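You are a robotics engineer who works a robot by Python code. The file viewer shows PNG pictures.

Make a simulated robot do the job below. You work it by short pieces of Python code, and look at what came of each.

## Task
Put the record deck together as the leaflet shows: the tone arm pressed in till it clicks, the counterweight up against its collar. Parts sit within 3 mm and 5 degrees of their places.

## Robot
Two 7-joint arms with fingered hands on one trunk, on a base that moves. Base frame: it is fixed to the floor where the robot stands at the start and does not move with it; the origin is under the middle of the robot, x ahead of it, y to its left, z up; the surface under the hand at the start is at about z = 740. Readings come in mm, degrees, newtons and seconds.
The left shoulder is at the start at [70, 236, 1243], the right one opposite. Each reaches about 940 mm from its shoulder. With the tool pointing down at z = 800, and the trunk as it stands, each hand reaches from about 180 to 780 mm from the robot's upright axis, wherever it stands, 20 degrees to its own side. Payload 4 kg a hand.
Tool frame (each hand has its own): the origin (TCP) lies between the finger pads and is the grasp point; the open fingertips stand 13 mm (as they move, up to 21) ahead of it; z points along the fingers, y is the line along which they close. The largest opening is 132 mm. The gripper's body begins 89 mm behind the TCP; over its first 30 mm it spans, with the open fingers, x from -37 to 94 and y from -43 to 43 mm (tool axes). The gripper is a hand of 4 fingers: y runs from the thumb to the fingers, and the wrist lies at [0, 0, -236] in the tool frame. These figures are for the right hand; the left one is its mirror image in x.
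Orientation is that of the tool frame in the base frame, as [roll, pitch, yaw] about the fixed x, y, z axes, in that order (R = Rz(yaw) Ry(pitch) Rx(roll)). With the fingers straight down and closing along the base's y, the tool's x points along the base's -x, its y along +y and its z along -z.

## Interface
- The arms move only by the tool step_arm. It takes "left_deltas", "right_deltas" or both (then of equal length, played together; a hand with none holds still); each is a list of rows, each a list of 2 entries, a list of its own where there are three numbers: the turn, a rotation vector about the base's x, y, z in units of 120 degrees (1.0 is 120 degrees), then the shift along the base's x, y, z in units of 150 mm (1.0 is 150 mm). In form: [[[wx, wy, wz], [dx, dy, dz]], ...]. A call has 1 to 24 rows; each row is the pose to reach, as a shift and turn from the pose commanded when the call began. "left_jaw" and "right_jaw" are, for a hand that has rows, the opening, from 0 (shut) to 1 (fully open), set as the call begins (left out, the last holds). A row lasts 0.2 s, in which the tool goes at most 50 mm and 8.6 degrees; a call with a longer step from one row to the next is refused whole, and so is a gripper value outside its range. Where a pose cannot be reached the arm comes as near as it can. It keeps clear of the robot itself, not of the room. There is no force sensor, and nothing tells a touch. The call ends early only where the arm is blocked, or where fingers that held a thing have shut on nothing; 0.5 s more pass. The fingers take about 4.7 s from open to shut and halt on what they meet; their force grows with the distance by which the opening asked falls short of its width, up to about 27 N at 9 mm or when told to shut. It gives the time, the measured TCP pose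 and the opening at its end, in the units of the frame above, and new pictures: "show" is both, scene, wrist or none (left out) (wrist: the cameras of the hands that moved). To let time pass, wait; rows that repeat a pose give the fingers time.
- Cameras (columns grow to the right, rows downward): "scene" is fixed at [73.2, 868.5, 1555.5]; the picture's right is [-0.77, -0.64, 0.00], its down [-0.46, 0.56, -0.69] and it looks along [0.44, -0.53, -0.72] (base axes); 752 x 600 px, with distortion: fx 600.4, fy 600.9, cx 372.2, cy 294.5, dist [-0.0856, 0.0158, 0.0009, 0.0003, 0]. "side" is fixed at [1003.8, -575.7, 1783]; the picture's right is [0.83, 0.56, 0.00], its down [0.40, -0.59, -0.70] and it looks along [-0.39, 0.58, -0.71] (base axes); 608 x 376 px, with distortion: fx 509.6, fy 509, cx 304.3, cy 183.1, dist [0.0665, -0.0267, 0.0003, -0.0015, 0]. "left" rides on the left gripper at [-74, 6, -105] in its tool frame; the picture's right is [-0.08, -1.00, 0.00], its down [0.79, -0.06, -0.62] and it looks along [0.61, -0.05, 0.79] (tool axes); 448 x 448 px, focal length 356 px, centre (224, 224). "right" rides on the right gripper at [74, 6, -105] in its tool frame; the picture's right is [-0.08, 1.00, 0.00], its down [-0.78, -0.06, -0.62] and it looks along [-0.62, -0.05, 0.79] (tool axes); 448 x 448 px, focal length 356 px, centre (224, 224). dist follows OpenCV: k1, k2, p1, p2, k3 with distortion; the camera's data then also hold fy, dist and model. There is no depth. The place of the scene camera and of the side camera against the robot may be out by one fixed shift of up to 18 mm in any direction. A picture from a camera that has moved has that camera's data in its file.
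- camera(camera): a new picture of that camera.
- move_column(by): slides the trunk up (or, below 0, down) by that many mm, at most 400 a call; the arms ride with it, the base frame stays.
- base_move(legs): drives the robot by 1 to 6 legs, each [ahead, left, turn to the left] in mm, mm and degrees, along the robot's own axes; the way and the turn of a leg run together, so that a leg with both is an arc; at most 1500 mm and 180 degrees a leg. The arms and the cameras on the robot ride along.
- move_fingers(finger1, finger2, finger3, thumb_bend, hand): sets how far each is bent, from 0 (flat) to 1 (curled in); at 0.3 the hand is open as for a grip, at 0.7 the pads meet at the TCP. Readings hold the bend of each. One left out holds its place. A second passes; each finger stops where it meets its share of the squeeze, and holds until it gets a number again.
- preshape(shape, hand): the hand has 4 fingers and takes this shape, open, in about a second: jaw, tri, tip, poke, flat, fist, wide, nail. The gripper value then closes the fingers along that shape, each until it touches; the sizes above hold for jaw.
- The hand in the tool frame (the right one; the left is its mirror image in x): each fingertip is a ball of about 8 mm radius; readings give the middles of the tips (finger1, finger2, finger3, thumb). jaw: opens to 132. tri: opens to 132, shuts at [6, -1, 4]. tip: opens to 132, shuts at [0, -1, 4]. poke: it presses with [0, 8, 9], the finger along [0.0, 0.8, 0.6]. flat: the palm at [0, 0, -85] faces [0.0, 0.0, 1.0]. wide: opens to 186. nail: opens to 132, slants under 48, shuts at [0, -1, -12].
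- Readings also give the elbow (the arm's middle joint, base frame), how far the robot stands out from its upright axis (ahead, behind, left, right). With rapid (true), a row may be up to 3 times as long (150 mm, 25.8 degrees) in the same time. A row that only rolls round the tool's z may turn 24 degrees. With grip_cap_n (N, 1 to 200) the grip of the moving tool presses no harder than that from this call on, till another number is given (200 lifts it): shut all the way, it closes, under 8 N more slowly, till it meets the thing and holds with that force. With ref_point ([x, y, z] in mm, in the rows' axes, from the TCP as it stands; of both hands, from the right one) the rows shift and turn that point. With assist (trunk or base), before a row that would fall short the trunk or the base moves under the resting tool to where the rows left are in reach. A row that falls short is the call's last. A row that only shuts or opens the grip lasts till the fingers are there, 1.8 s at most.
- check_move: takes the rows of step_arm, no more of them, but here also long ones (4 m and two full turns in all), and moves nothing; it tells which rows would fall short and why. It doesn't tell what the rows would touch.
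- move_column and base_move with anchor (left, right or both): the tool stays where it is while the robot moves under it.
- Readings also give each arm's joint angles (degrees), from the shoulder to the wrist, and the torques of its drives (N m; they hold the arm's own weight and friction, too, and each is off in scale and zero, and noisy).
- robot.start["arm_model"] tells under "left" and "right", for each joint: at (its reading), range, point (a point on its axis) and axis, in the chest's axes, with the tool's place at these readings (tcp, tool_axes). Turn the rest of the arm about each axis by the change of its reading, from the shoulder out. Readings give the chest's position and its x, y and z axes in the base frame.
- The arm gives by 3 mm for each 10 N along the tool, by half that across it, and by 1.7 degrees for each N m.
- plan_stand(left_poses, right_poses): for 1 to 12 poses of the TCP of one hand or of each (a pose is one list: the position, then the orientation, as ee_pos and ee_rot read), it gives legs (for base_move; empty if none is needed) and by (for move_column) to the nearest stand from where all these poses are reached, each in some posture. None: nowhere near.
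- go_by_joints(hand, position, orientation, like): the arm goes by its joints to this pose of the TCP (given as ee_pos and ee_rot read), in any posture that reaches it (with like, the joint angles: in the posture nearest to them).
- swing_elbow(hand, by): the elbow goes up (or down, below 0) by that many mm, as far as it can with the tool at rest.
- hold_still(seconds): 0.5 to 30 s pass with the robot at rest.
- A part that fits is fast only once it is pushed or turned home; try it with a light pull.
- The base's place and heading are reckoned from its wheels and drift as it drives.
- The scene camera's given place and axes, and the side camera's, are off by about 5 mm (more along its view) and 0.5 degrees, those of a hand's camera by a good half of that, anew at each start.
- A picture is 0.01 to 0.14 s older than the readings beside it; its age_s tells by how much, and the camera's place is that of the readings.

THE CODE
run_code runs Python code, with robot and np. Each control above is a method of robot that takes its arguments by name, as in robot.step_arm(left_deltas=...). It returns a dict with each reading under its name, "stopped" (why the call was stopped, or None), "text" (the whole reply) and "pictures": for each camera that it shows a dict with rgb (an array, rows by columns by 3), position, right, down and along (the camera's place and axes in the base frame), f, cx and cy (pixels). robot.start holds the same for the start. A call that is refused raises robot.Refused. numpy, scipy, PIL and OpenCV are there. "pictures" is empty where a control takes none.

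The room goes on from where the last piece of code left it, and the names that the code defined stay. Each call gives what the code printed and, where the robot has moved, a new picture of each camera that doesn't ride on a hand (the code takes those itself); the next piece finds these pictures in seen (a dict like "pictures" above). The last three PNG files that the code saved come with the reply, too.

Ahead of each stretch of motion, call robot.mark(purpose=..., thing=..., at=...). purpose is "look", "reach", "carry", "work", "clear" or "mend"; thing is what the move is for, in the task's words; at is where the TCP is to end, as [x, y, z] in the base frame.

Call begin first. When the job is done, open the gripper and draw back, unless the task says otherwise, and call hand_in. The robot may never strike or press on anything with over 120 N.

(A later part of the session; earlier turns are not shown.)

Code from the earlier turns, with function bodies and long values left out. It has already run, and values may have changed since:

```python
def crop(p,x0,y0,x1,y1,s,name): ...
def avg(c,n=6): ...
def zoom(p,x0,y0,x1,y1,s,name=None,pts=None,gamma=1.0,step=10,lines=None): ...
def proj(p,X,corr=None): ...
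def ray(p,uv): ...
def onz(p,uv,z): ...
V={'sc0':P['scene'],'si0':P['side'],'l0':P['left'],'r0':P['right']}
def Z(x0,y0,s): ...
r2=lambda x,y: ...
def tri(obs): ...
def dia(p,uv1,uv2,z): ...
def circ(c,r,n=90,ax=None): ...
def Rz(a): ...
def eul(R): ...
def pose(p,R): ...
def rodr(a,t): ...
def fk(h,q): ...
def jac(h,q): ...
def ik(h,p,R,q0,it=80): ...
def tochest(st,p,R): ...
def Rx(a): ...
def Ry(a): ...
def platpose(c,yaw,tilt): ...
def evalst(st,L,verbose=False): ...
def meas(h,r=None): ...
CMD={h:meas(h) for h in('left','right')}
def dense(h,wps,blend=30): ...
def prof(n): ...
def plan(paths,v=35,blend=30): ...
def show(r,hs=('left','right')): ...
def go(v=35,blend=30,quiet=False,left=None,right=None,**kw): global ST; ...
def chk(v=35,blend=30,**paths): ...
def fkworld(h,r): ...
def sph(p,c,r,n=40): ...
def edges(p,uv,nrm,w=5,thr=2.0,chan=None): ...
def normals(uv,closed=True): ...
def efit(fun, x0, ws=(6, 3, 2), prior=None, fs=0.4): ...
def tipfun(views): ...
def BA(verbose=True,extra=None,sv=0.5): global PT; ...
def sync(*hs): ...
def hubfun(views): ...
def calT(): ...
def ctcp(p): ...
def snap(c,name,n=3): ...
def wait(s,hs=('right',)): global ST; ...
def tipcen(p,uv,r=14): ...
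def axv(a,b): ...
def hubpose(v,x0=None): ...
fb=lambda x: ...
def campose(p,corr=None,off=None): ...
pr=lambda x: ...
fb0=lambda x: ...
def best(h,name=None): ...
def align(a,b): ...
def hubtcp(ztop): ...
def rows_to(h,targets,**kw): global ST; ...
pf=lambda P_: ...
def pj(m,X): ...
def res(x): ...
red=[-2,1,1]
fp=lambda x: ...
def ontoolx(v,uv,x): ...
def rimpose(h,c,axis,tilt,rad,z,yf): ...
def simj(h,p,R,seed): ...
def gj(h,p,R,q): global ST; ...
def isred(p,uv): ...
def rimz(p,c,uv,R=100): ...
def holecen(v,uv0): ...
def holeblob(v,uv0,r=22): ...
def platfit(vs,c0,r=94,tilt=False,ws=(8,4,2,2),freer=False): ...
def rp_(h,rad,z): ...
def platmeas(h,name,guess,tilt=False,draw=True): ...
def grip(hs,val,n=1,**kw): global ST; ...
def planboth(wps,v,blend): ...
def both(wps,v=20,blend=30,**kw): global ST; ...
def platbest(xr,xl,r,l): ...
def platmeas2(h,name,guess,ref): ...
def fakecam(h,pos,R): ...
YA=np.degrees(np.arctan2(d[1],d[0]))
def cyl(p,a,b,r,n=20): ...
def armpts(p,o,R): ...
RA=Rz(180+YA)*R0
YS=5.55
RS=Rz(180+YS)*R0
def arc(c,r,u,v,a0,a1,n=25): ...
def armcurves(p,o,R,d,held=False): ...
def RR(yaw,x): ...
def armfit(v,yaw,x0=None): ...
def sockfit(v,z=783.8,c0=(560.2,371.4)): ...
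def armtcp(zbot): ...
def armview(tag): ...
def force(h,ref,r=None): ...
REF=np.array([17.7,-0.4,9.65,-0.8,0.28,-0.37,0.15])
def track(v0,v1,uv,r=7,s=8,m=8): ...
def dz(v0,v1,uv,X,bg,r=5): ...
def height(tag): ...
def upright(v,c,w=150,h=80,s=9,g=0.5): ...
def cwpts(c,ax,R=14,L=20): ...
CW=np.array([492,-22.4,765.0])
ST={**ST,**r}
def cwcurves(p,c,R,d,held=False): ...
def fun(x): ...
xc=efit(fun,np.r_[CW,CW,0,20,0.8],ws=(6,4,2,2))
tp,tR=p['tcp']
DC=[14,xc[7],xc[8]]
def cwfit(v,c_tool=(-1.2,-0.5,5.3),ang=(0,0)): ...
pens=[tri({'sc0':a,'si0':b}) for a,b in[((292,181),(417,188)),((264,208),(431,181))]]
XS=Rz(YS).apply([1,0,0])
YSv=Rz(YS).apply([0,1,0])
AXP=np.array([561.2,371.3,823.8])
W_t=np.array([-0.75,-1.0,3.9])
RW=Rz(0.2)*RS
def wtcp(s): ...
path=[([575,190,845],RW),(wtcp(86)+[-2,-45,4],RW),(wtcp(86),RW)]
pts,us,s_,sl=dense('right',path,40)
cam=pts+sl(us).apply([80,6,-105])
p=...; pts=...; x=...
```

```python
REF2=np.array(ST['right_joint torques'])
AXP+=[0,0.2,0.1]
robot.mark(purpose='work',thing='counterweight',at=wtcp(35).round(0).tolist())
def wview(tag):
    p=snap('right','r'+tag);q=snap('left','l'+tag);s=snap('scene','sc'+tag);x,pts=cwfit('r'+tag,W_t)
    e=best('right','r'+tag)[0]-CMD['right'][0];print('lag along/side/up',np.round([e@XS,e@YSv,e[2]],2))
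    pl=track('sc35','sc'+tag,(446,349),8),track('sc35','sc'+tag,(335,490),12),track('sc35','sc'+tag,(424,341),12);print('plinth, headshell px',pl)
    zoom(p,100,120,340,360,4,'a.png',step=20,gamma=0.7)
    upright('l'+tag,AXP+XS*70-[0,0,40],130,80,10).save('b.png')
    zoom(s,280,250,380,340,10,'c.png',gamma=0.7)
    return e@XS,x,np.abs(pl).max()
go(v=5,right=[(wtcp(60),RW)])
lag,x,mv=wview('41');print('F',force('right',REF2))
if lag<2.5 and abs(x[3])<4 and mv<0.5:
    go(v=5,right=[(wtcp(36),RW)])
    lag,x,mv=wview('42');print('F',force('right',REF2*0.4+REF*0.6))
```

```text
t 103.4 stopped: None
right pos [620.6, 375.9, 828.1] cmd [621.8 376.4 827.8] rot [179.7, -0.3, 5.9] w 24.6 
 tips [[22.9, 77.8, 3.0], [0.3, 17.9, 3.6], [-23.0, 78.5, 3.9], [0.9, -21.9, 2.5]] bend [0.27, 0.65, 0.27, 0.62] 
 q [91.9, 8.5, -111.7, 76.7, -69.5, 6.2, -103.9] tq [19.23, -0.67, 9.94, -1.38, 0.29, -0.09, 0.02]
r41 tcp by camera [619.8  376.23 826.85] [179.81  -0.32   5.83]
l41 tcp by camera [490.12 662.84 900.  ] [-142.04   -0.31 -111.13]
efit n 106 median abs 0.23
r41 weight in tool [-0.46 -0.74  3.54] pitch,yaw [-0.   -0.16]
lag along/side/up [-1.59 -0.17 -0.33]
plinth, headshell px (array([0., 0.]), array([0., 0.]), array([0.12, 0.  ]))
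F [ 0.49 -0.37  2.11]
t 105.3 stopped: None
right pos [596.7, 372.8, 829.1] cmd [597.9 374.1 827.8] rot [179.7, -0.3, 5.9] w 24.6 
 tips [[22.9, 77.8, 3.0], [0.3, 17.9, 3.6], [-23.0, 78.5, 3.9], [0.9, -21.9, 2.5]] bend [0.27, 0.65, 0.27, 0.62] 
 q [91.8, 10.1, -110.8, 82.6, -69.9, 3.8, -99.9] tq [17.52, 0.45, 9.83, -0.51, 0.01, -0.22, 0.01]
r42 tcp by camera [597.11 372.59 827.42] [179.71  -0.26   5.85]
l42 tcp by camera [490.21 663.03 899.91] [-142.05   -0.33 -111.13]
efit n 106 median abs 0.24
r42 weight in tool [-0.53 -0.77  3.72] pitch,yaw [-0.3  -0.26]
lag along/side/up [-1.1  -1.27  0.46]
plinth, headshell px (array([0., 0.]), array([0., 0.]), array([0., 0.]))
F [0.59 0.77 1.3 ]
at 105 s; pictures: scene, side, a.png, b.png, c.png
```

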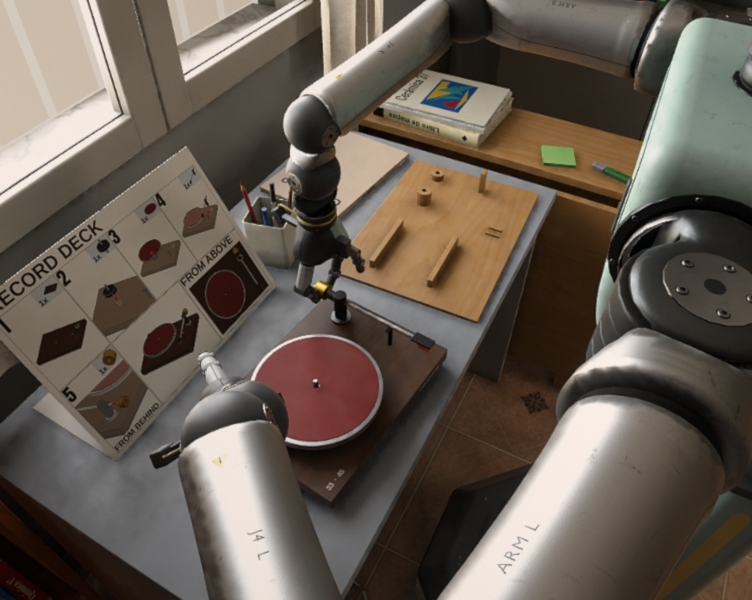

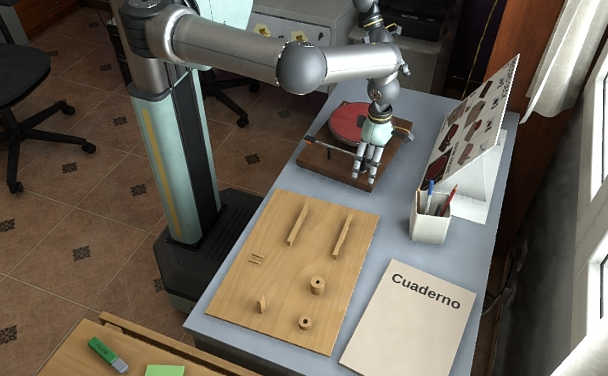

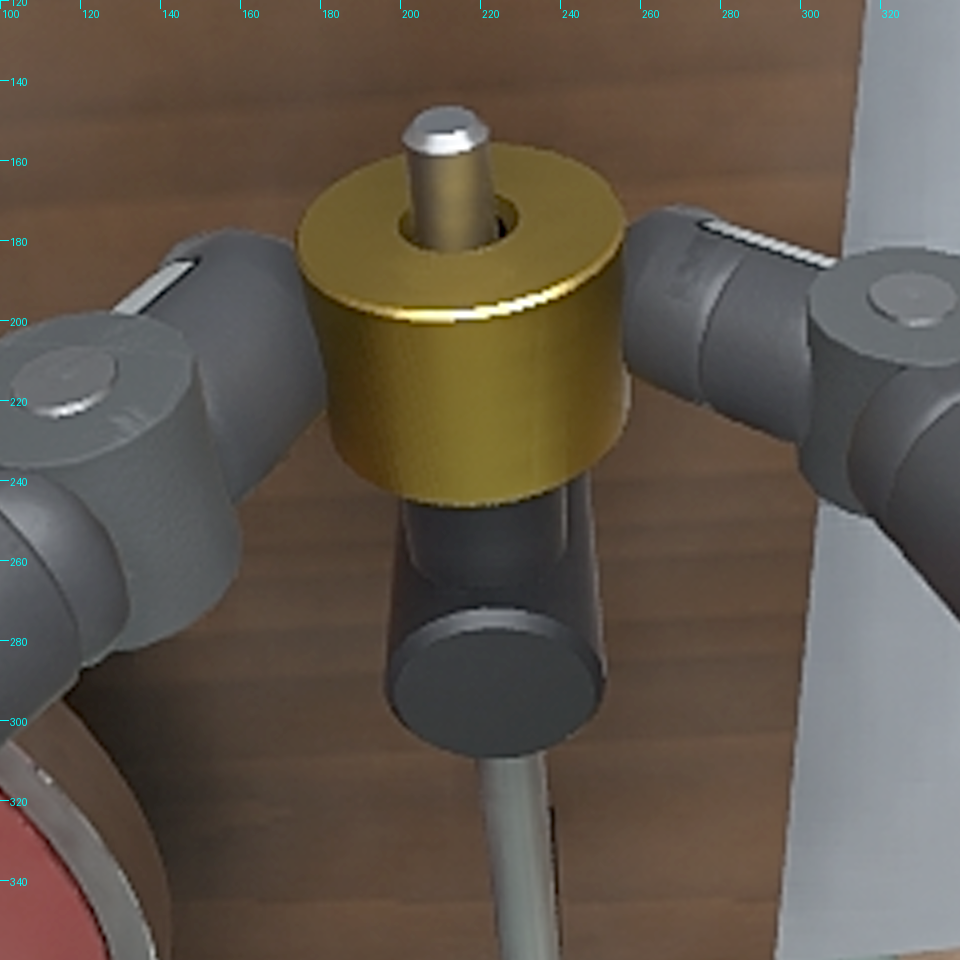

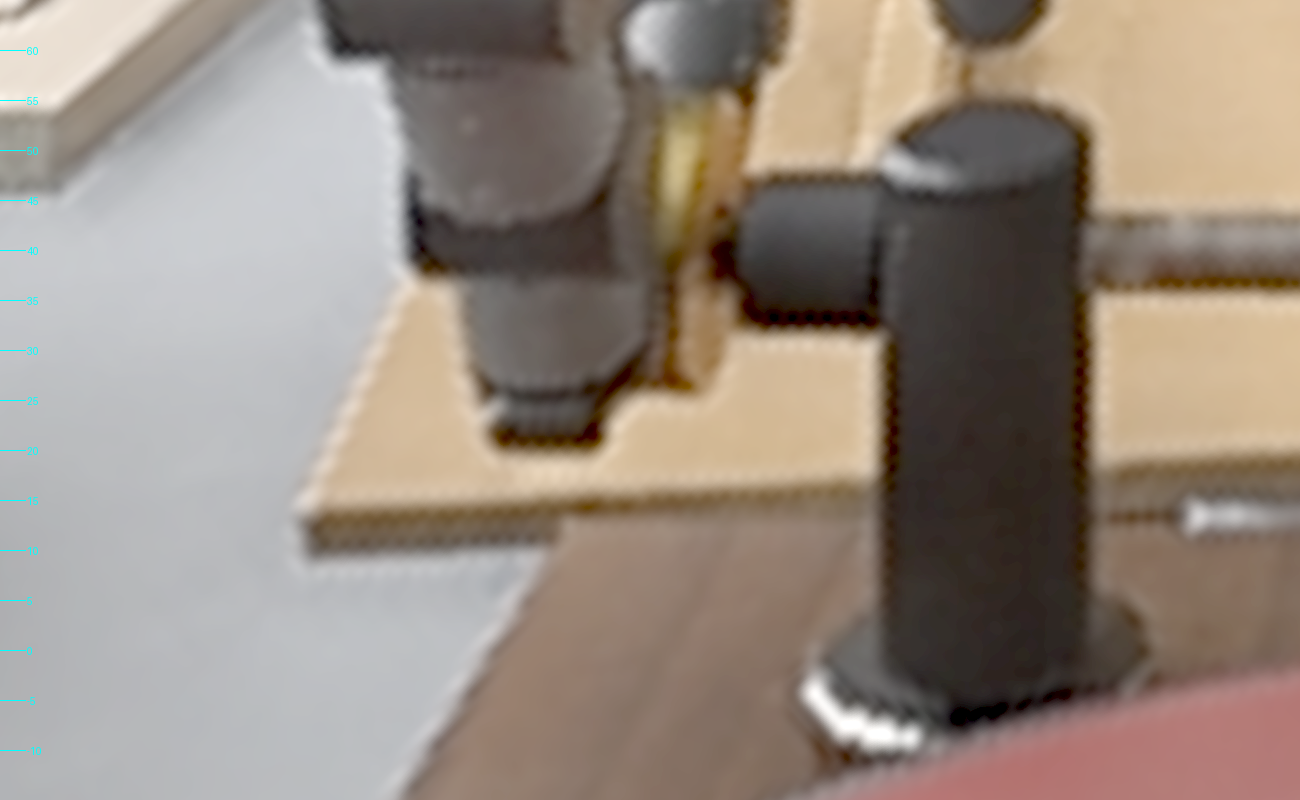

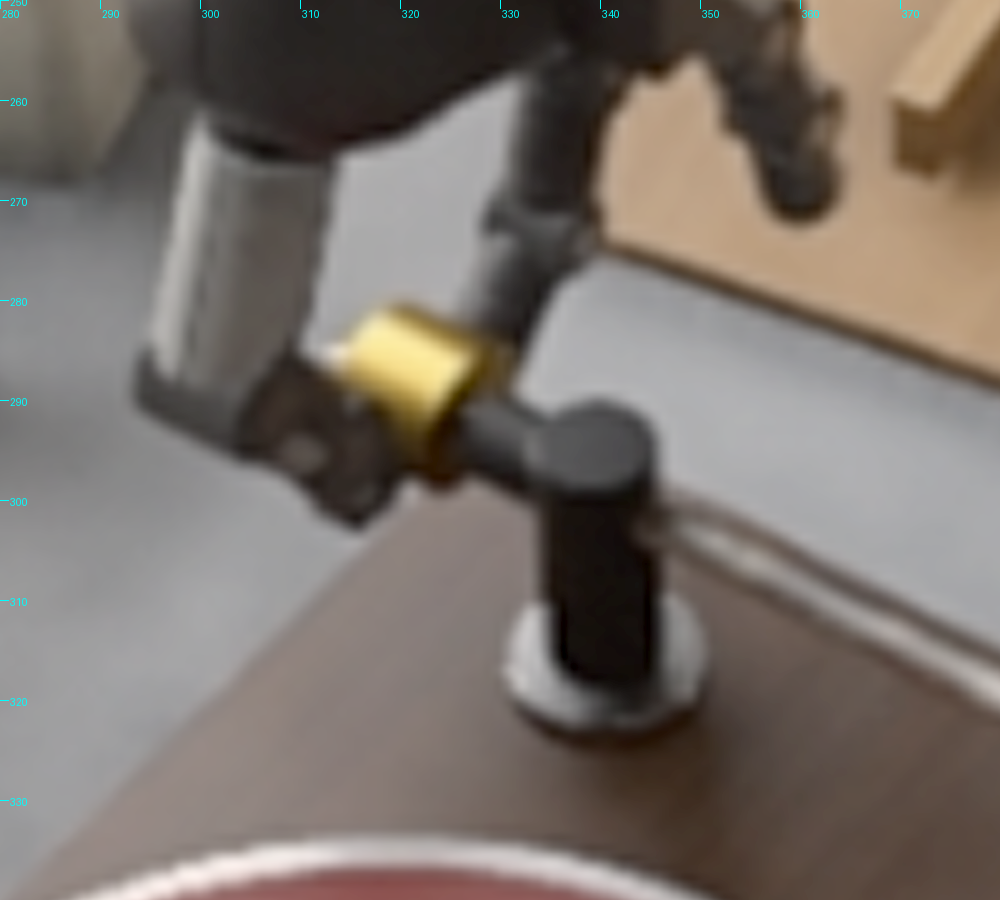

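```python
REF3=np.array(ST['right_joint torques'])
AXP+=[0,0.3,0]
rows_to('right',[wtcp(s) for s in(35,34,33,32.3,32.3)])
wview('43');print('F',force('right',REF3),'stub tip px',track('r42','r43',(211.5,153),9,6,14))
```

```text
t 106.4 stopped: None
right pos [594.2, 374.0, 827.1] cmd [594.2 374.  827.8] rot [179.7, -0.3, 5.9] w 24.6 
 tips [[22.9, 77.8, 3.0], [0.3, 17.9, 3.6], [-23.0, 78.5, 3.9], [0.0, -21.6, 2.0]] bend [0.27, 0.65, 0.27, 0.62] 
 q [91.7, 10.1, -110.7, 83.0, -70.0, 3.6, -99.5] tq [19.1, -0.16, 9.83, -0.86, 0.27, -0.23, 0.12]
r43 tcp by camera [594.04 372.94 825.72] [179.73  -0.33   5.85]
l43 tcp by camera [490.31 662.83 899.9 ] [-142.05   -0.32 -111.14]
efit n 104 median abs 0.22
r43 weight in tool [-0.49 -0.7   3.63] pitch,yaw [-0.04 -0.27]
lag along/side/up [-0.13 -0.53 -1.39]
plinth, headshell px (array([0., 0.]), array([0., 0.]), array([0., 0.]))
F [-0.37 -0.68 -1.88] stub tip px [ 0.5  -7.83]
at 106 s; pictures: scene, side, a.png, b.png, c.png
```

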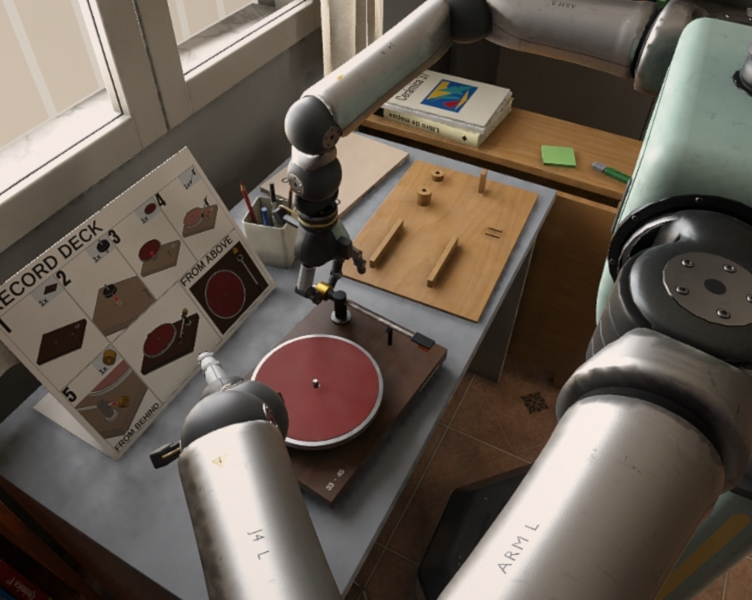

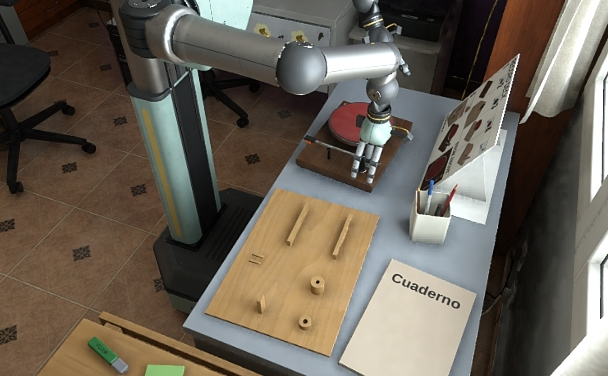

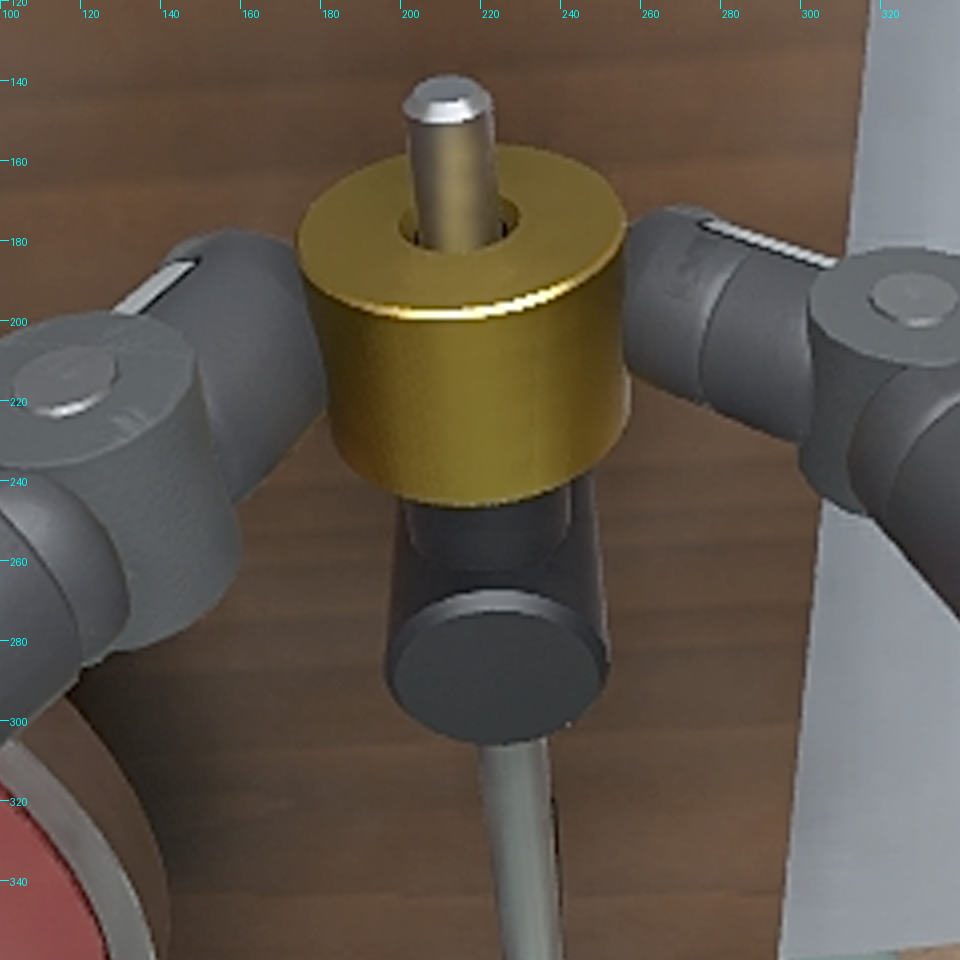

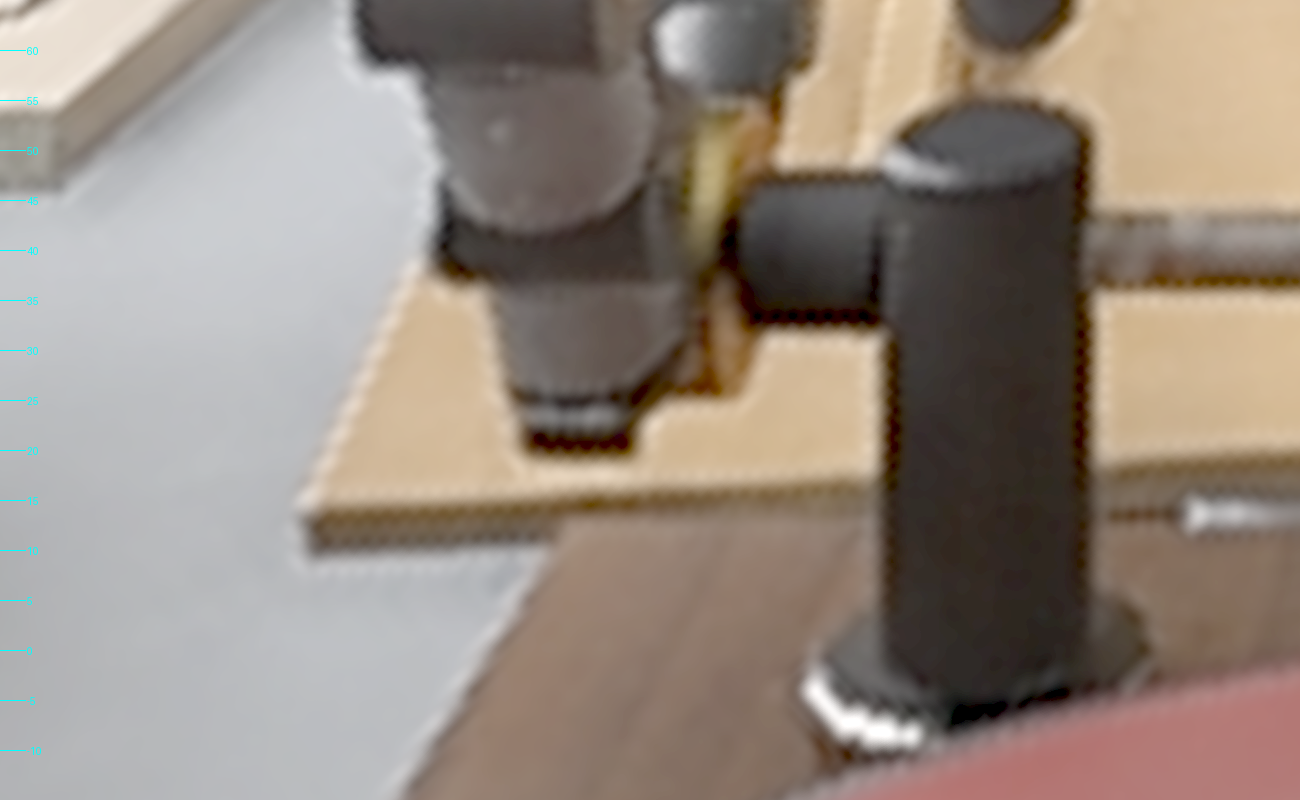

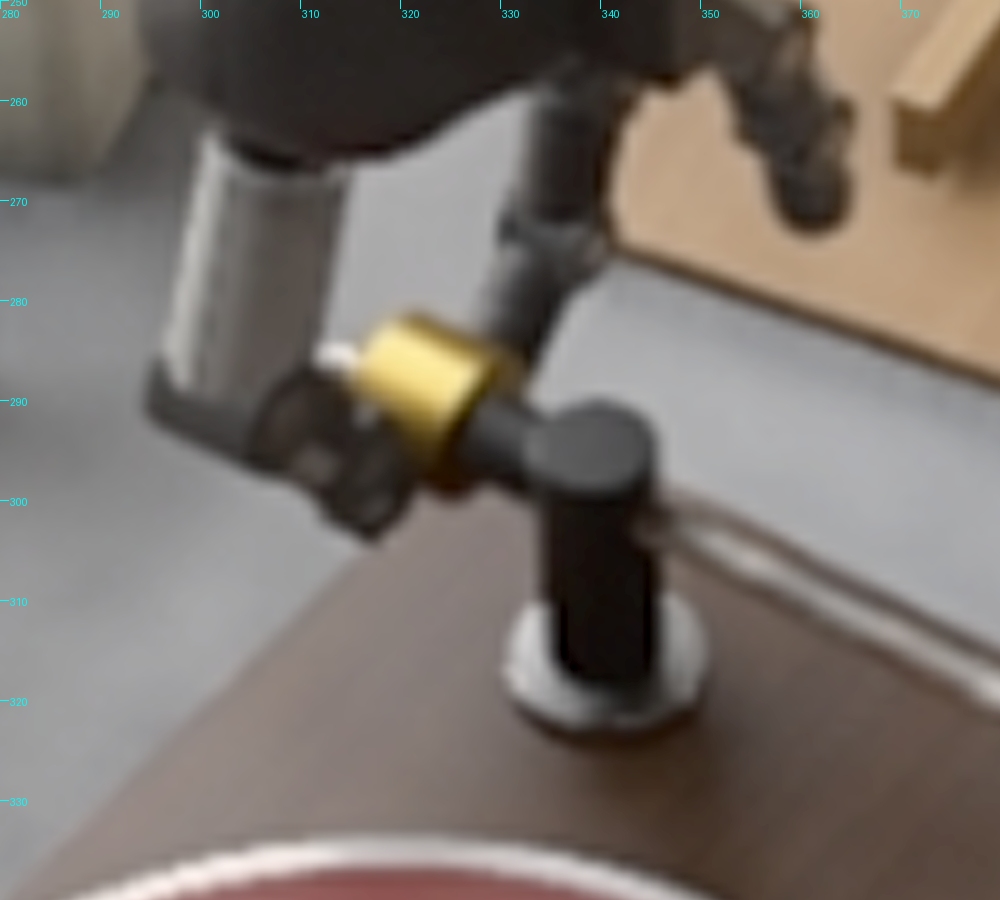

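```python
REF3=(REF3+np.array(ST['right_joint torques']))/2
rows_to('right',[wtcp(s) for s in(31.5,30.8,30.8)])
wview('44');print('F',force('right',REF3),'stub tip px',track('r43','r44',(212,145),9,6,14),'weight px',track('r43','r44',(212,200),14,6,8))
```

```text
t 107.2 stopped: None
right pos [593.8, 373.8, 827.4] cmd [592.7 373.9 827.8] rot [179.8, -0.4, 5.7] w 24.6 
 tips [[22.9, 77.8, 3.0], [0.3, 17.9, 3.6], [-23.0, 78.5, 3.9], [0.0, -21.6, 2.0]] bend [0.27, 0.65, 0.27, 0.62] 
 q [91.7, 10.3, -110.6, 83.5, -70.0, 3.3, -99.1] tq [16.95, -1.27, 9.26, 1.19, 0.03, 0.62, 0.13]
r44 tcp by camera [594.6 374.1 825.6] [179.88  -0.44   5.73]
l44 tcp by camera [490.58 662.94 899.68] [-142.08   -0.33 -111.13]
efit n 102 median abs 0.23
r44 weight in tool [-0.26 -0.75  3.83] pitch,yaw [-0.07 -0.31]
lag along/side/up [ 1.5  -0.05 -1.3 ]
plinth, headshell px (array([0., 0.]), array([0., 0.]), array([0.12, 0.12]))
F [3.8  0.16 0.36] stub tip px [-1.   -1.33] weight px [ 0.33 -1.  ]
at 107 s; pictures: scene, side, a.png, b.png, c.png
```

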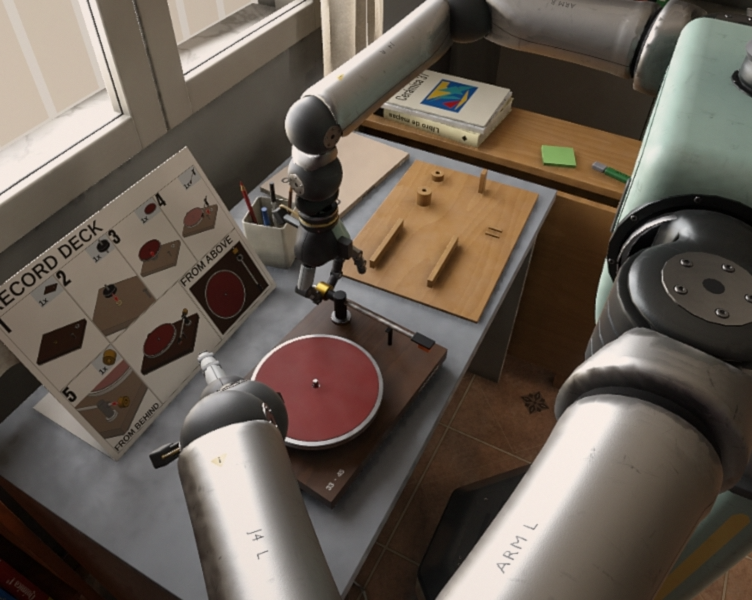

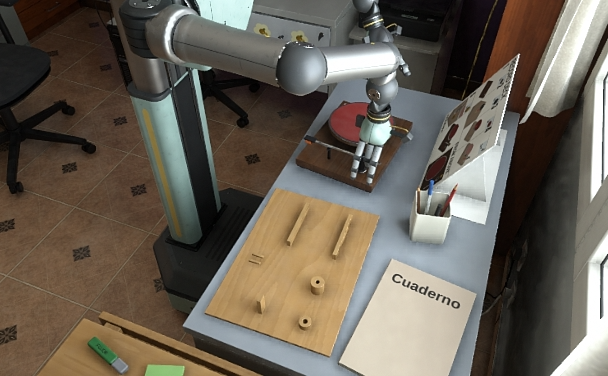

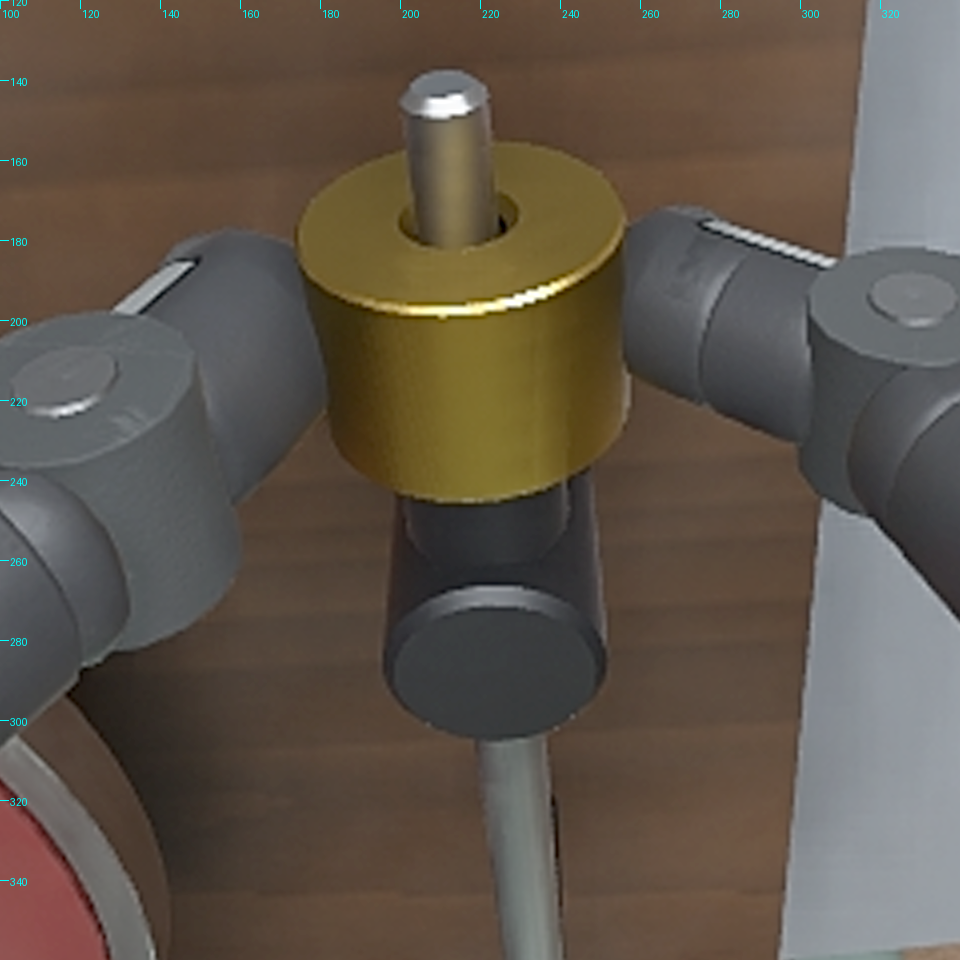

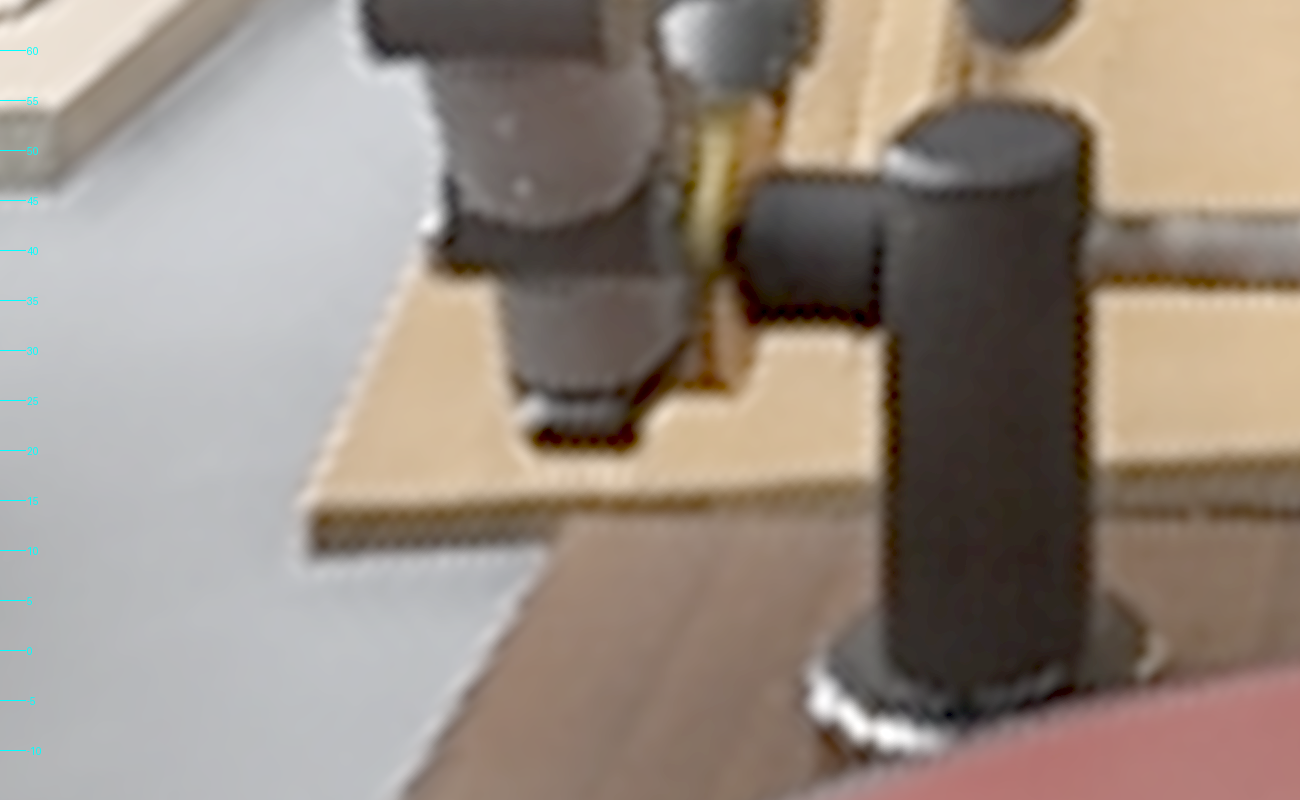

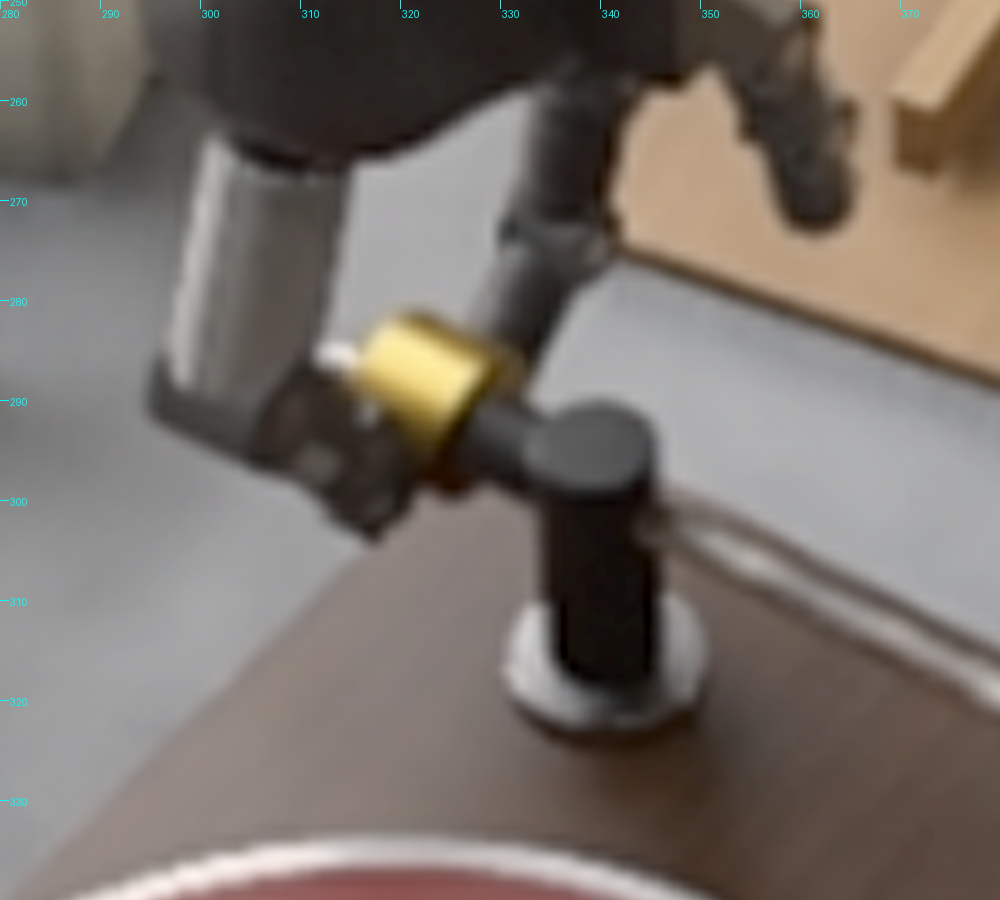

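```python
robot.mark(purpose='clear',thing='counterweight',at=[560,230,950])
grip(['right'],0.5)
if ST['right_grip_width']>50:
    c=CMD['right'][0]
    go(v=18,right=[(c+[0,0,55],RW)])
    p=snap('right','r45')
    zoom(p,0,0,448,448,2.2,'a.png',step=20,gamma=0.7)
    go(v=35,right=[([545,210,960],RW)],left=[([430,700,950],None)],right_jaw=1.0)
q=snap('left','l46');s=snap('scene','sc46',6);s2=snap('side','si46',6)
upright('l46',AXP+XS*40-[0,0,40],260,80,5.5,0.6).save('b.png')
zoom(s,195,260,455,510,4.5,'c.png',gamma=0.7)
print('weight px since push',track('sc44','sc46',(323,287),4),'plinth',track('sc0','sc46',(446,349),8),track('sc0','sc46',(335,490),12),'board',track('sc0','sc46',(477,319),6))
```

```text
t 109.1 stopped: None
right pos [592.2, 371.9, 827.1] cmd [592.7 373.9 827.8] rot [179.8, -0.4, 5.8] w 65.7 
 tips [[24.0, 102.2, -11.9], [0.0, 40.7, 5.2], [-22.7, 101.0, -11.1], [0.1, -42.8, 4.2]] bend [0.02, 0.5, 0.02, 0.5] 
 q [91.7, 10.2, -110.6, 83.6, -70.0, 3.4, -99.1] tq [18.5, -1.05, 9.09, -0.54, 0.33, -0.27, 0.07]
t 110.7 stopped: None
right pos [592.0, 372.9, 884.3] cmd [592.7 373.9 882.8] rot [179.8, -0.4, 5.8] w 66.0 
 tips [[24.0, 102.2, -11.9], [0.0, 40.7, 5.2], [-22.7, 101.0, -11.1], [0.1, -42.8, 4.2]] bend [0.02, 0.5, 0.02, 0.49] 
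 q [99.7, 11.0, -111.0, 88.2, -71.2, 9.6, -95.7] tq [18.2, 0.93, 9.25, -2.1, 0.26, -0.14, 0.05]
r45 tcp by camera [590.95 371.46 882.59] [179.82  -0.29   5.87]
t 113.3 stopped: None
left pos [430.4, 700.8, 950.2] cmd [430. 700. 950.] rot [-142.1, -0.2, -111.3] w 132.0 
 tips [[-23.2, 73.7, 5.4], [0.1, 73.9, 6.0], [23.0, 74.4, 6.0], [0.2, -75.3, 4.0]] bend [0.3, 0.3, 0.3, 0.28] 
 q [95.5, 98.2, -103.6, 134.4, -46.4, -5.9, -92.3] tq [4.38, -1.59, 8.24, 0.51, 1.41, -0.1, -0.08]
right pos [544.2, 209.0, 960.5] cmd [545. 210. 960.] rot [179.8, -0.4, 5.8] w 131.8 
 tips [[24.0, 102.2, -11.9], [0.5, 73.5, 5.0], [-22.7, 101.0, -11.1], [0.2, -76.0, 4.1]] bend [0.01, 0.3, 0.02, 0.3] 
 q [116.7, 37.7, -116.7, 120.8, -71.2, 12.6, -92.6] tq [13.34, -3.28, 8.96, -2.12, 0.31, -0.24, 0.1]
l46 tcp by camera [429.8  699.92 950.99] [-141.99   -0.33 -111.25]
Traceback (most recent call last):
  File "code68", line 11, in <module>
    upright('l46',AXP+XS*40-[0,0,40],260,80,5.5,0.6).save('b.png')
    ~~~~~~~^^^^^^^^^^^^^^^^^^^^^^^^^^^^^^^^^^^^^^^^^
  File "code57", line 9, in upright
    P_=np.array(c)+(30-a.reshape(-1,1))*X+(h-15-b.reshape(-1,1))*np.array([0,0,1]);uv=proj(p,P_).reshape(h*s,w*s,2).astype(np.float32)
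                                                                                      ~~~~~~~~~~~~~~~~~~^^^^^^^^^^^
TypeError: 'float' object cannot be interpreted as an integer
at 113 s; pictures: scene, side, a.png
```

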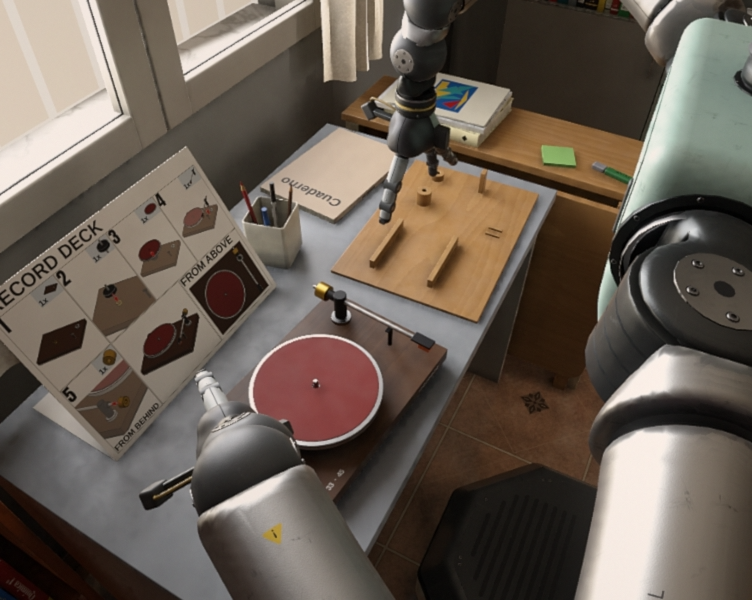

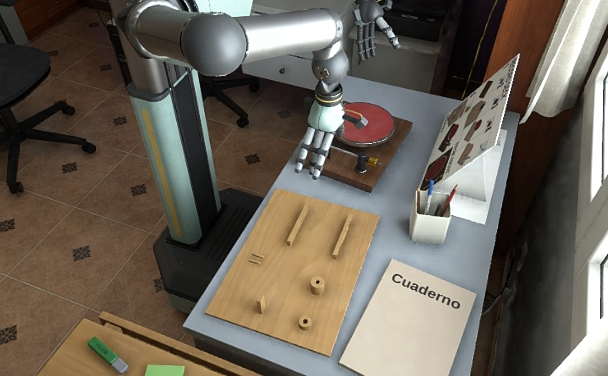

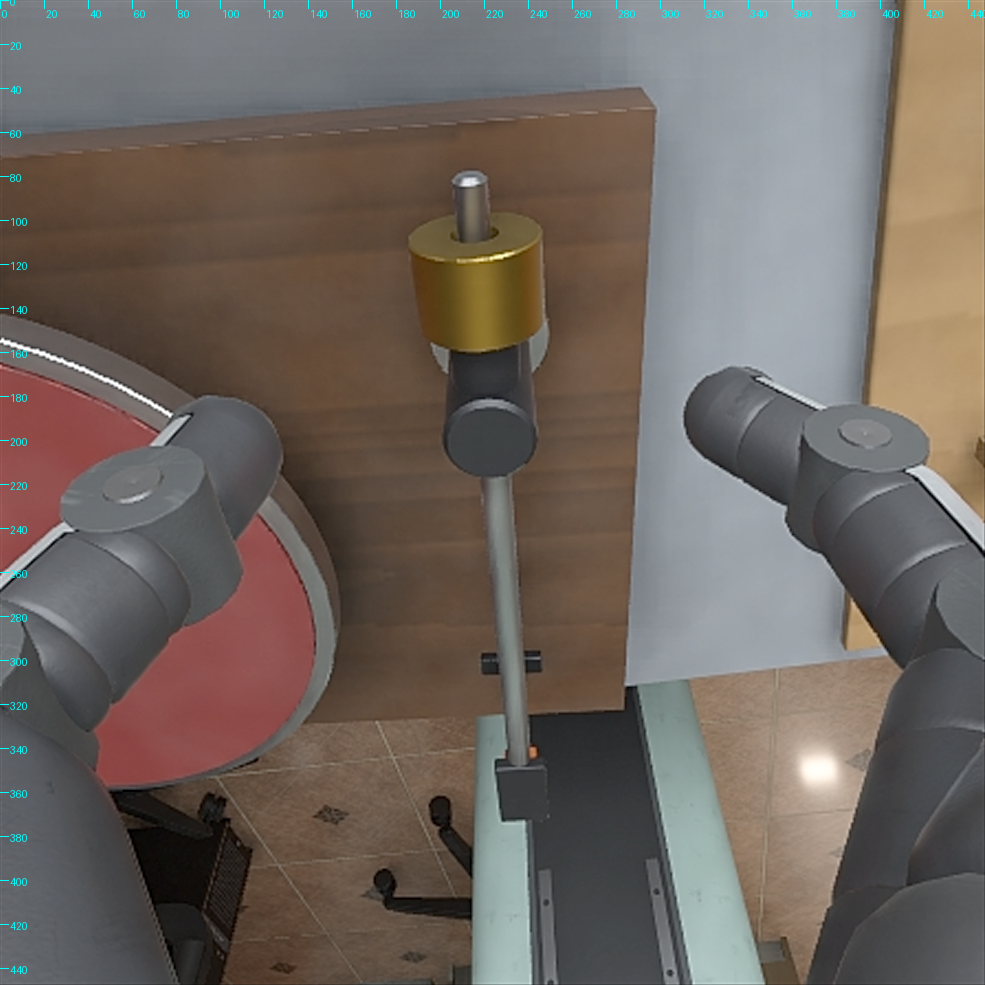

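```python
upright('l46',AXP+XS*40-[0,0,40],260,80,6,0.6).save('b.png')
zoom(V['sc46'],235,265,455,470,5.5,'c.png',gamma=0.7)
print('weight px since push',track('sc44','sc46',(323,287),4),'plinth',track('sc0','sc46',(446,349),5),'board',track('sc0','sc46',(477,319),6),'cup',track('sc0','sc46',(270,230),25),'head',track('sc35','sc46',(424,341),12))
f=lambda x:[dict(p=V[v],uv=proj(V[v],circ(x[:3],x[5],240,axv(x[3],x[4]))),chan=red,mask=lambda uv,n,v=v:isred(V[v],uv-n*3)) for v in('sc46','si35')]
x=efit(f,[476,520,815,0,0,93.3],ws=(3,2,2));print('platter',x[:3],'tilt',np.degrees(x[3:5]),'over plinth',x[2]-PT['pl_nr'][2],'bearing',PT['bear'])
```

```text
weight px since push [-0.12  0.25] plinth [0. 0.] board [0.12 0.  ] cup [0. 0.] head [0.12 0.  ]
efit n 353 median abs 0.02
platter [476.27 519.99 815.61] tilt [ 0.18 -0.14] over plinth 40.67845760286866 bearing [475.96 519.78 784.98]
at 113 s; pictures: b.png, c.png
```

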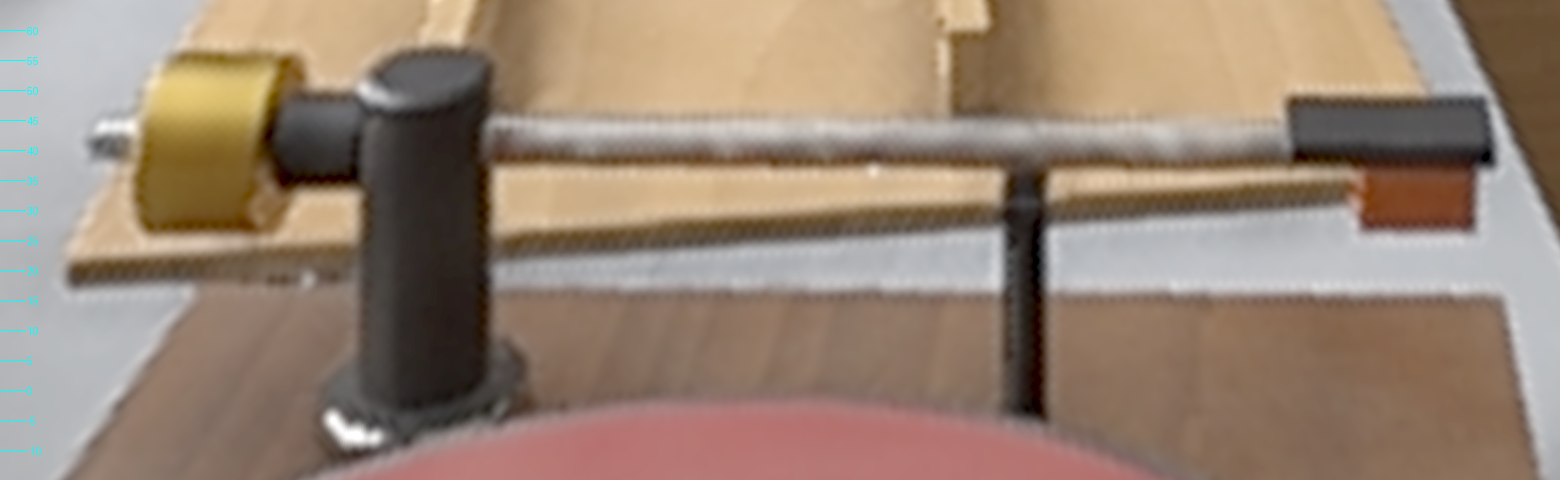

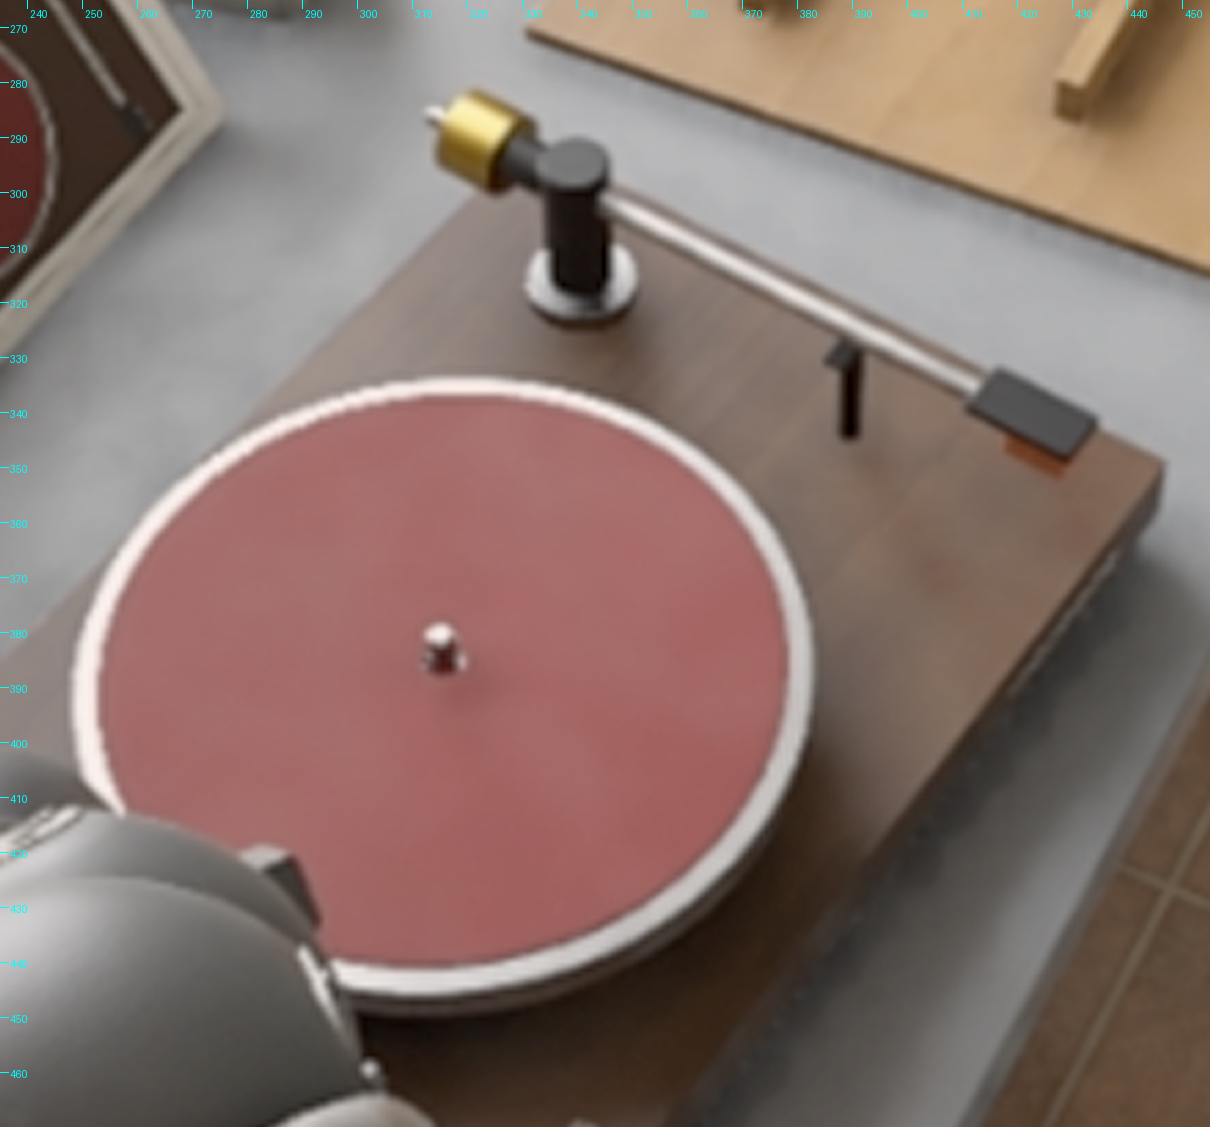

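Request:
hand_in()

```text
Handed in.
```

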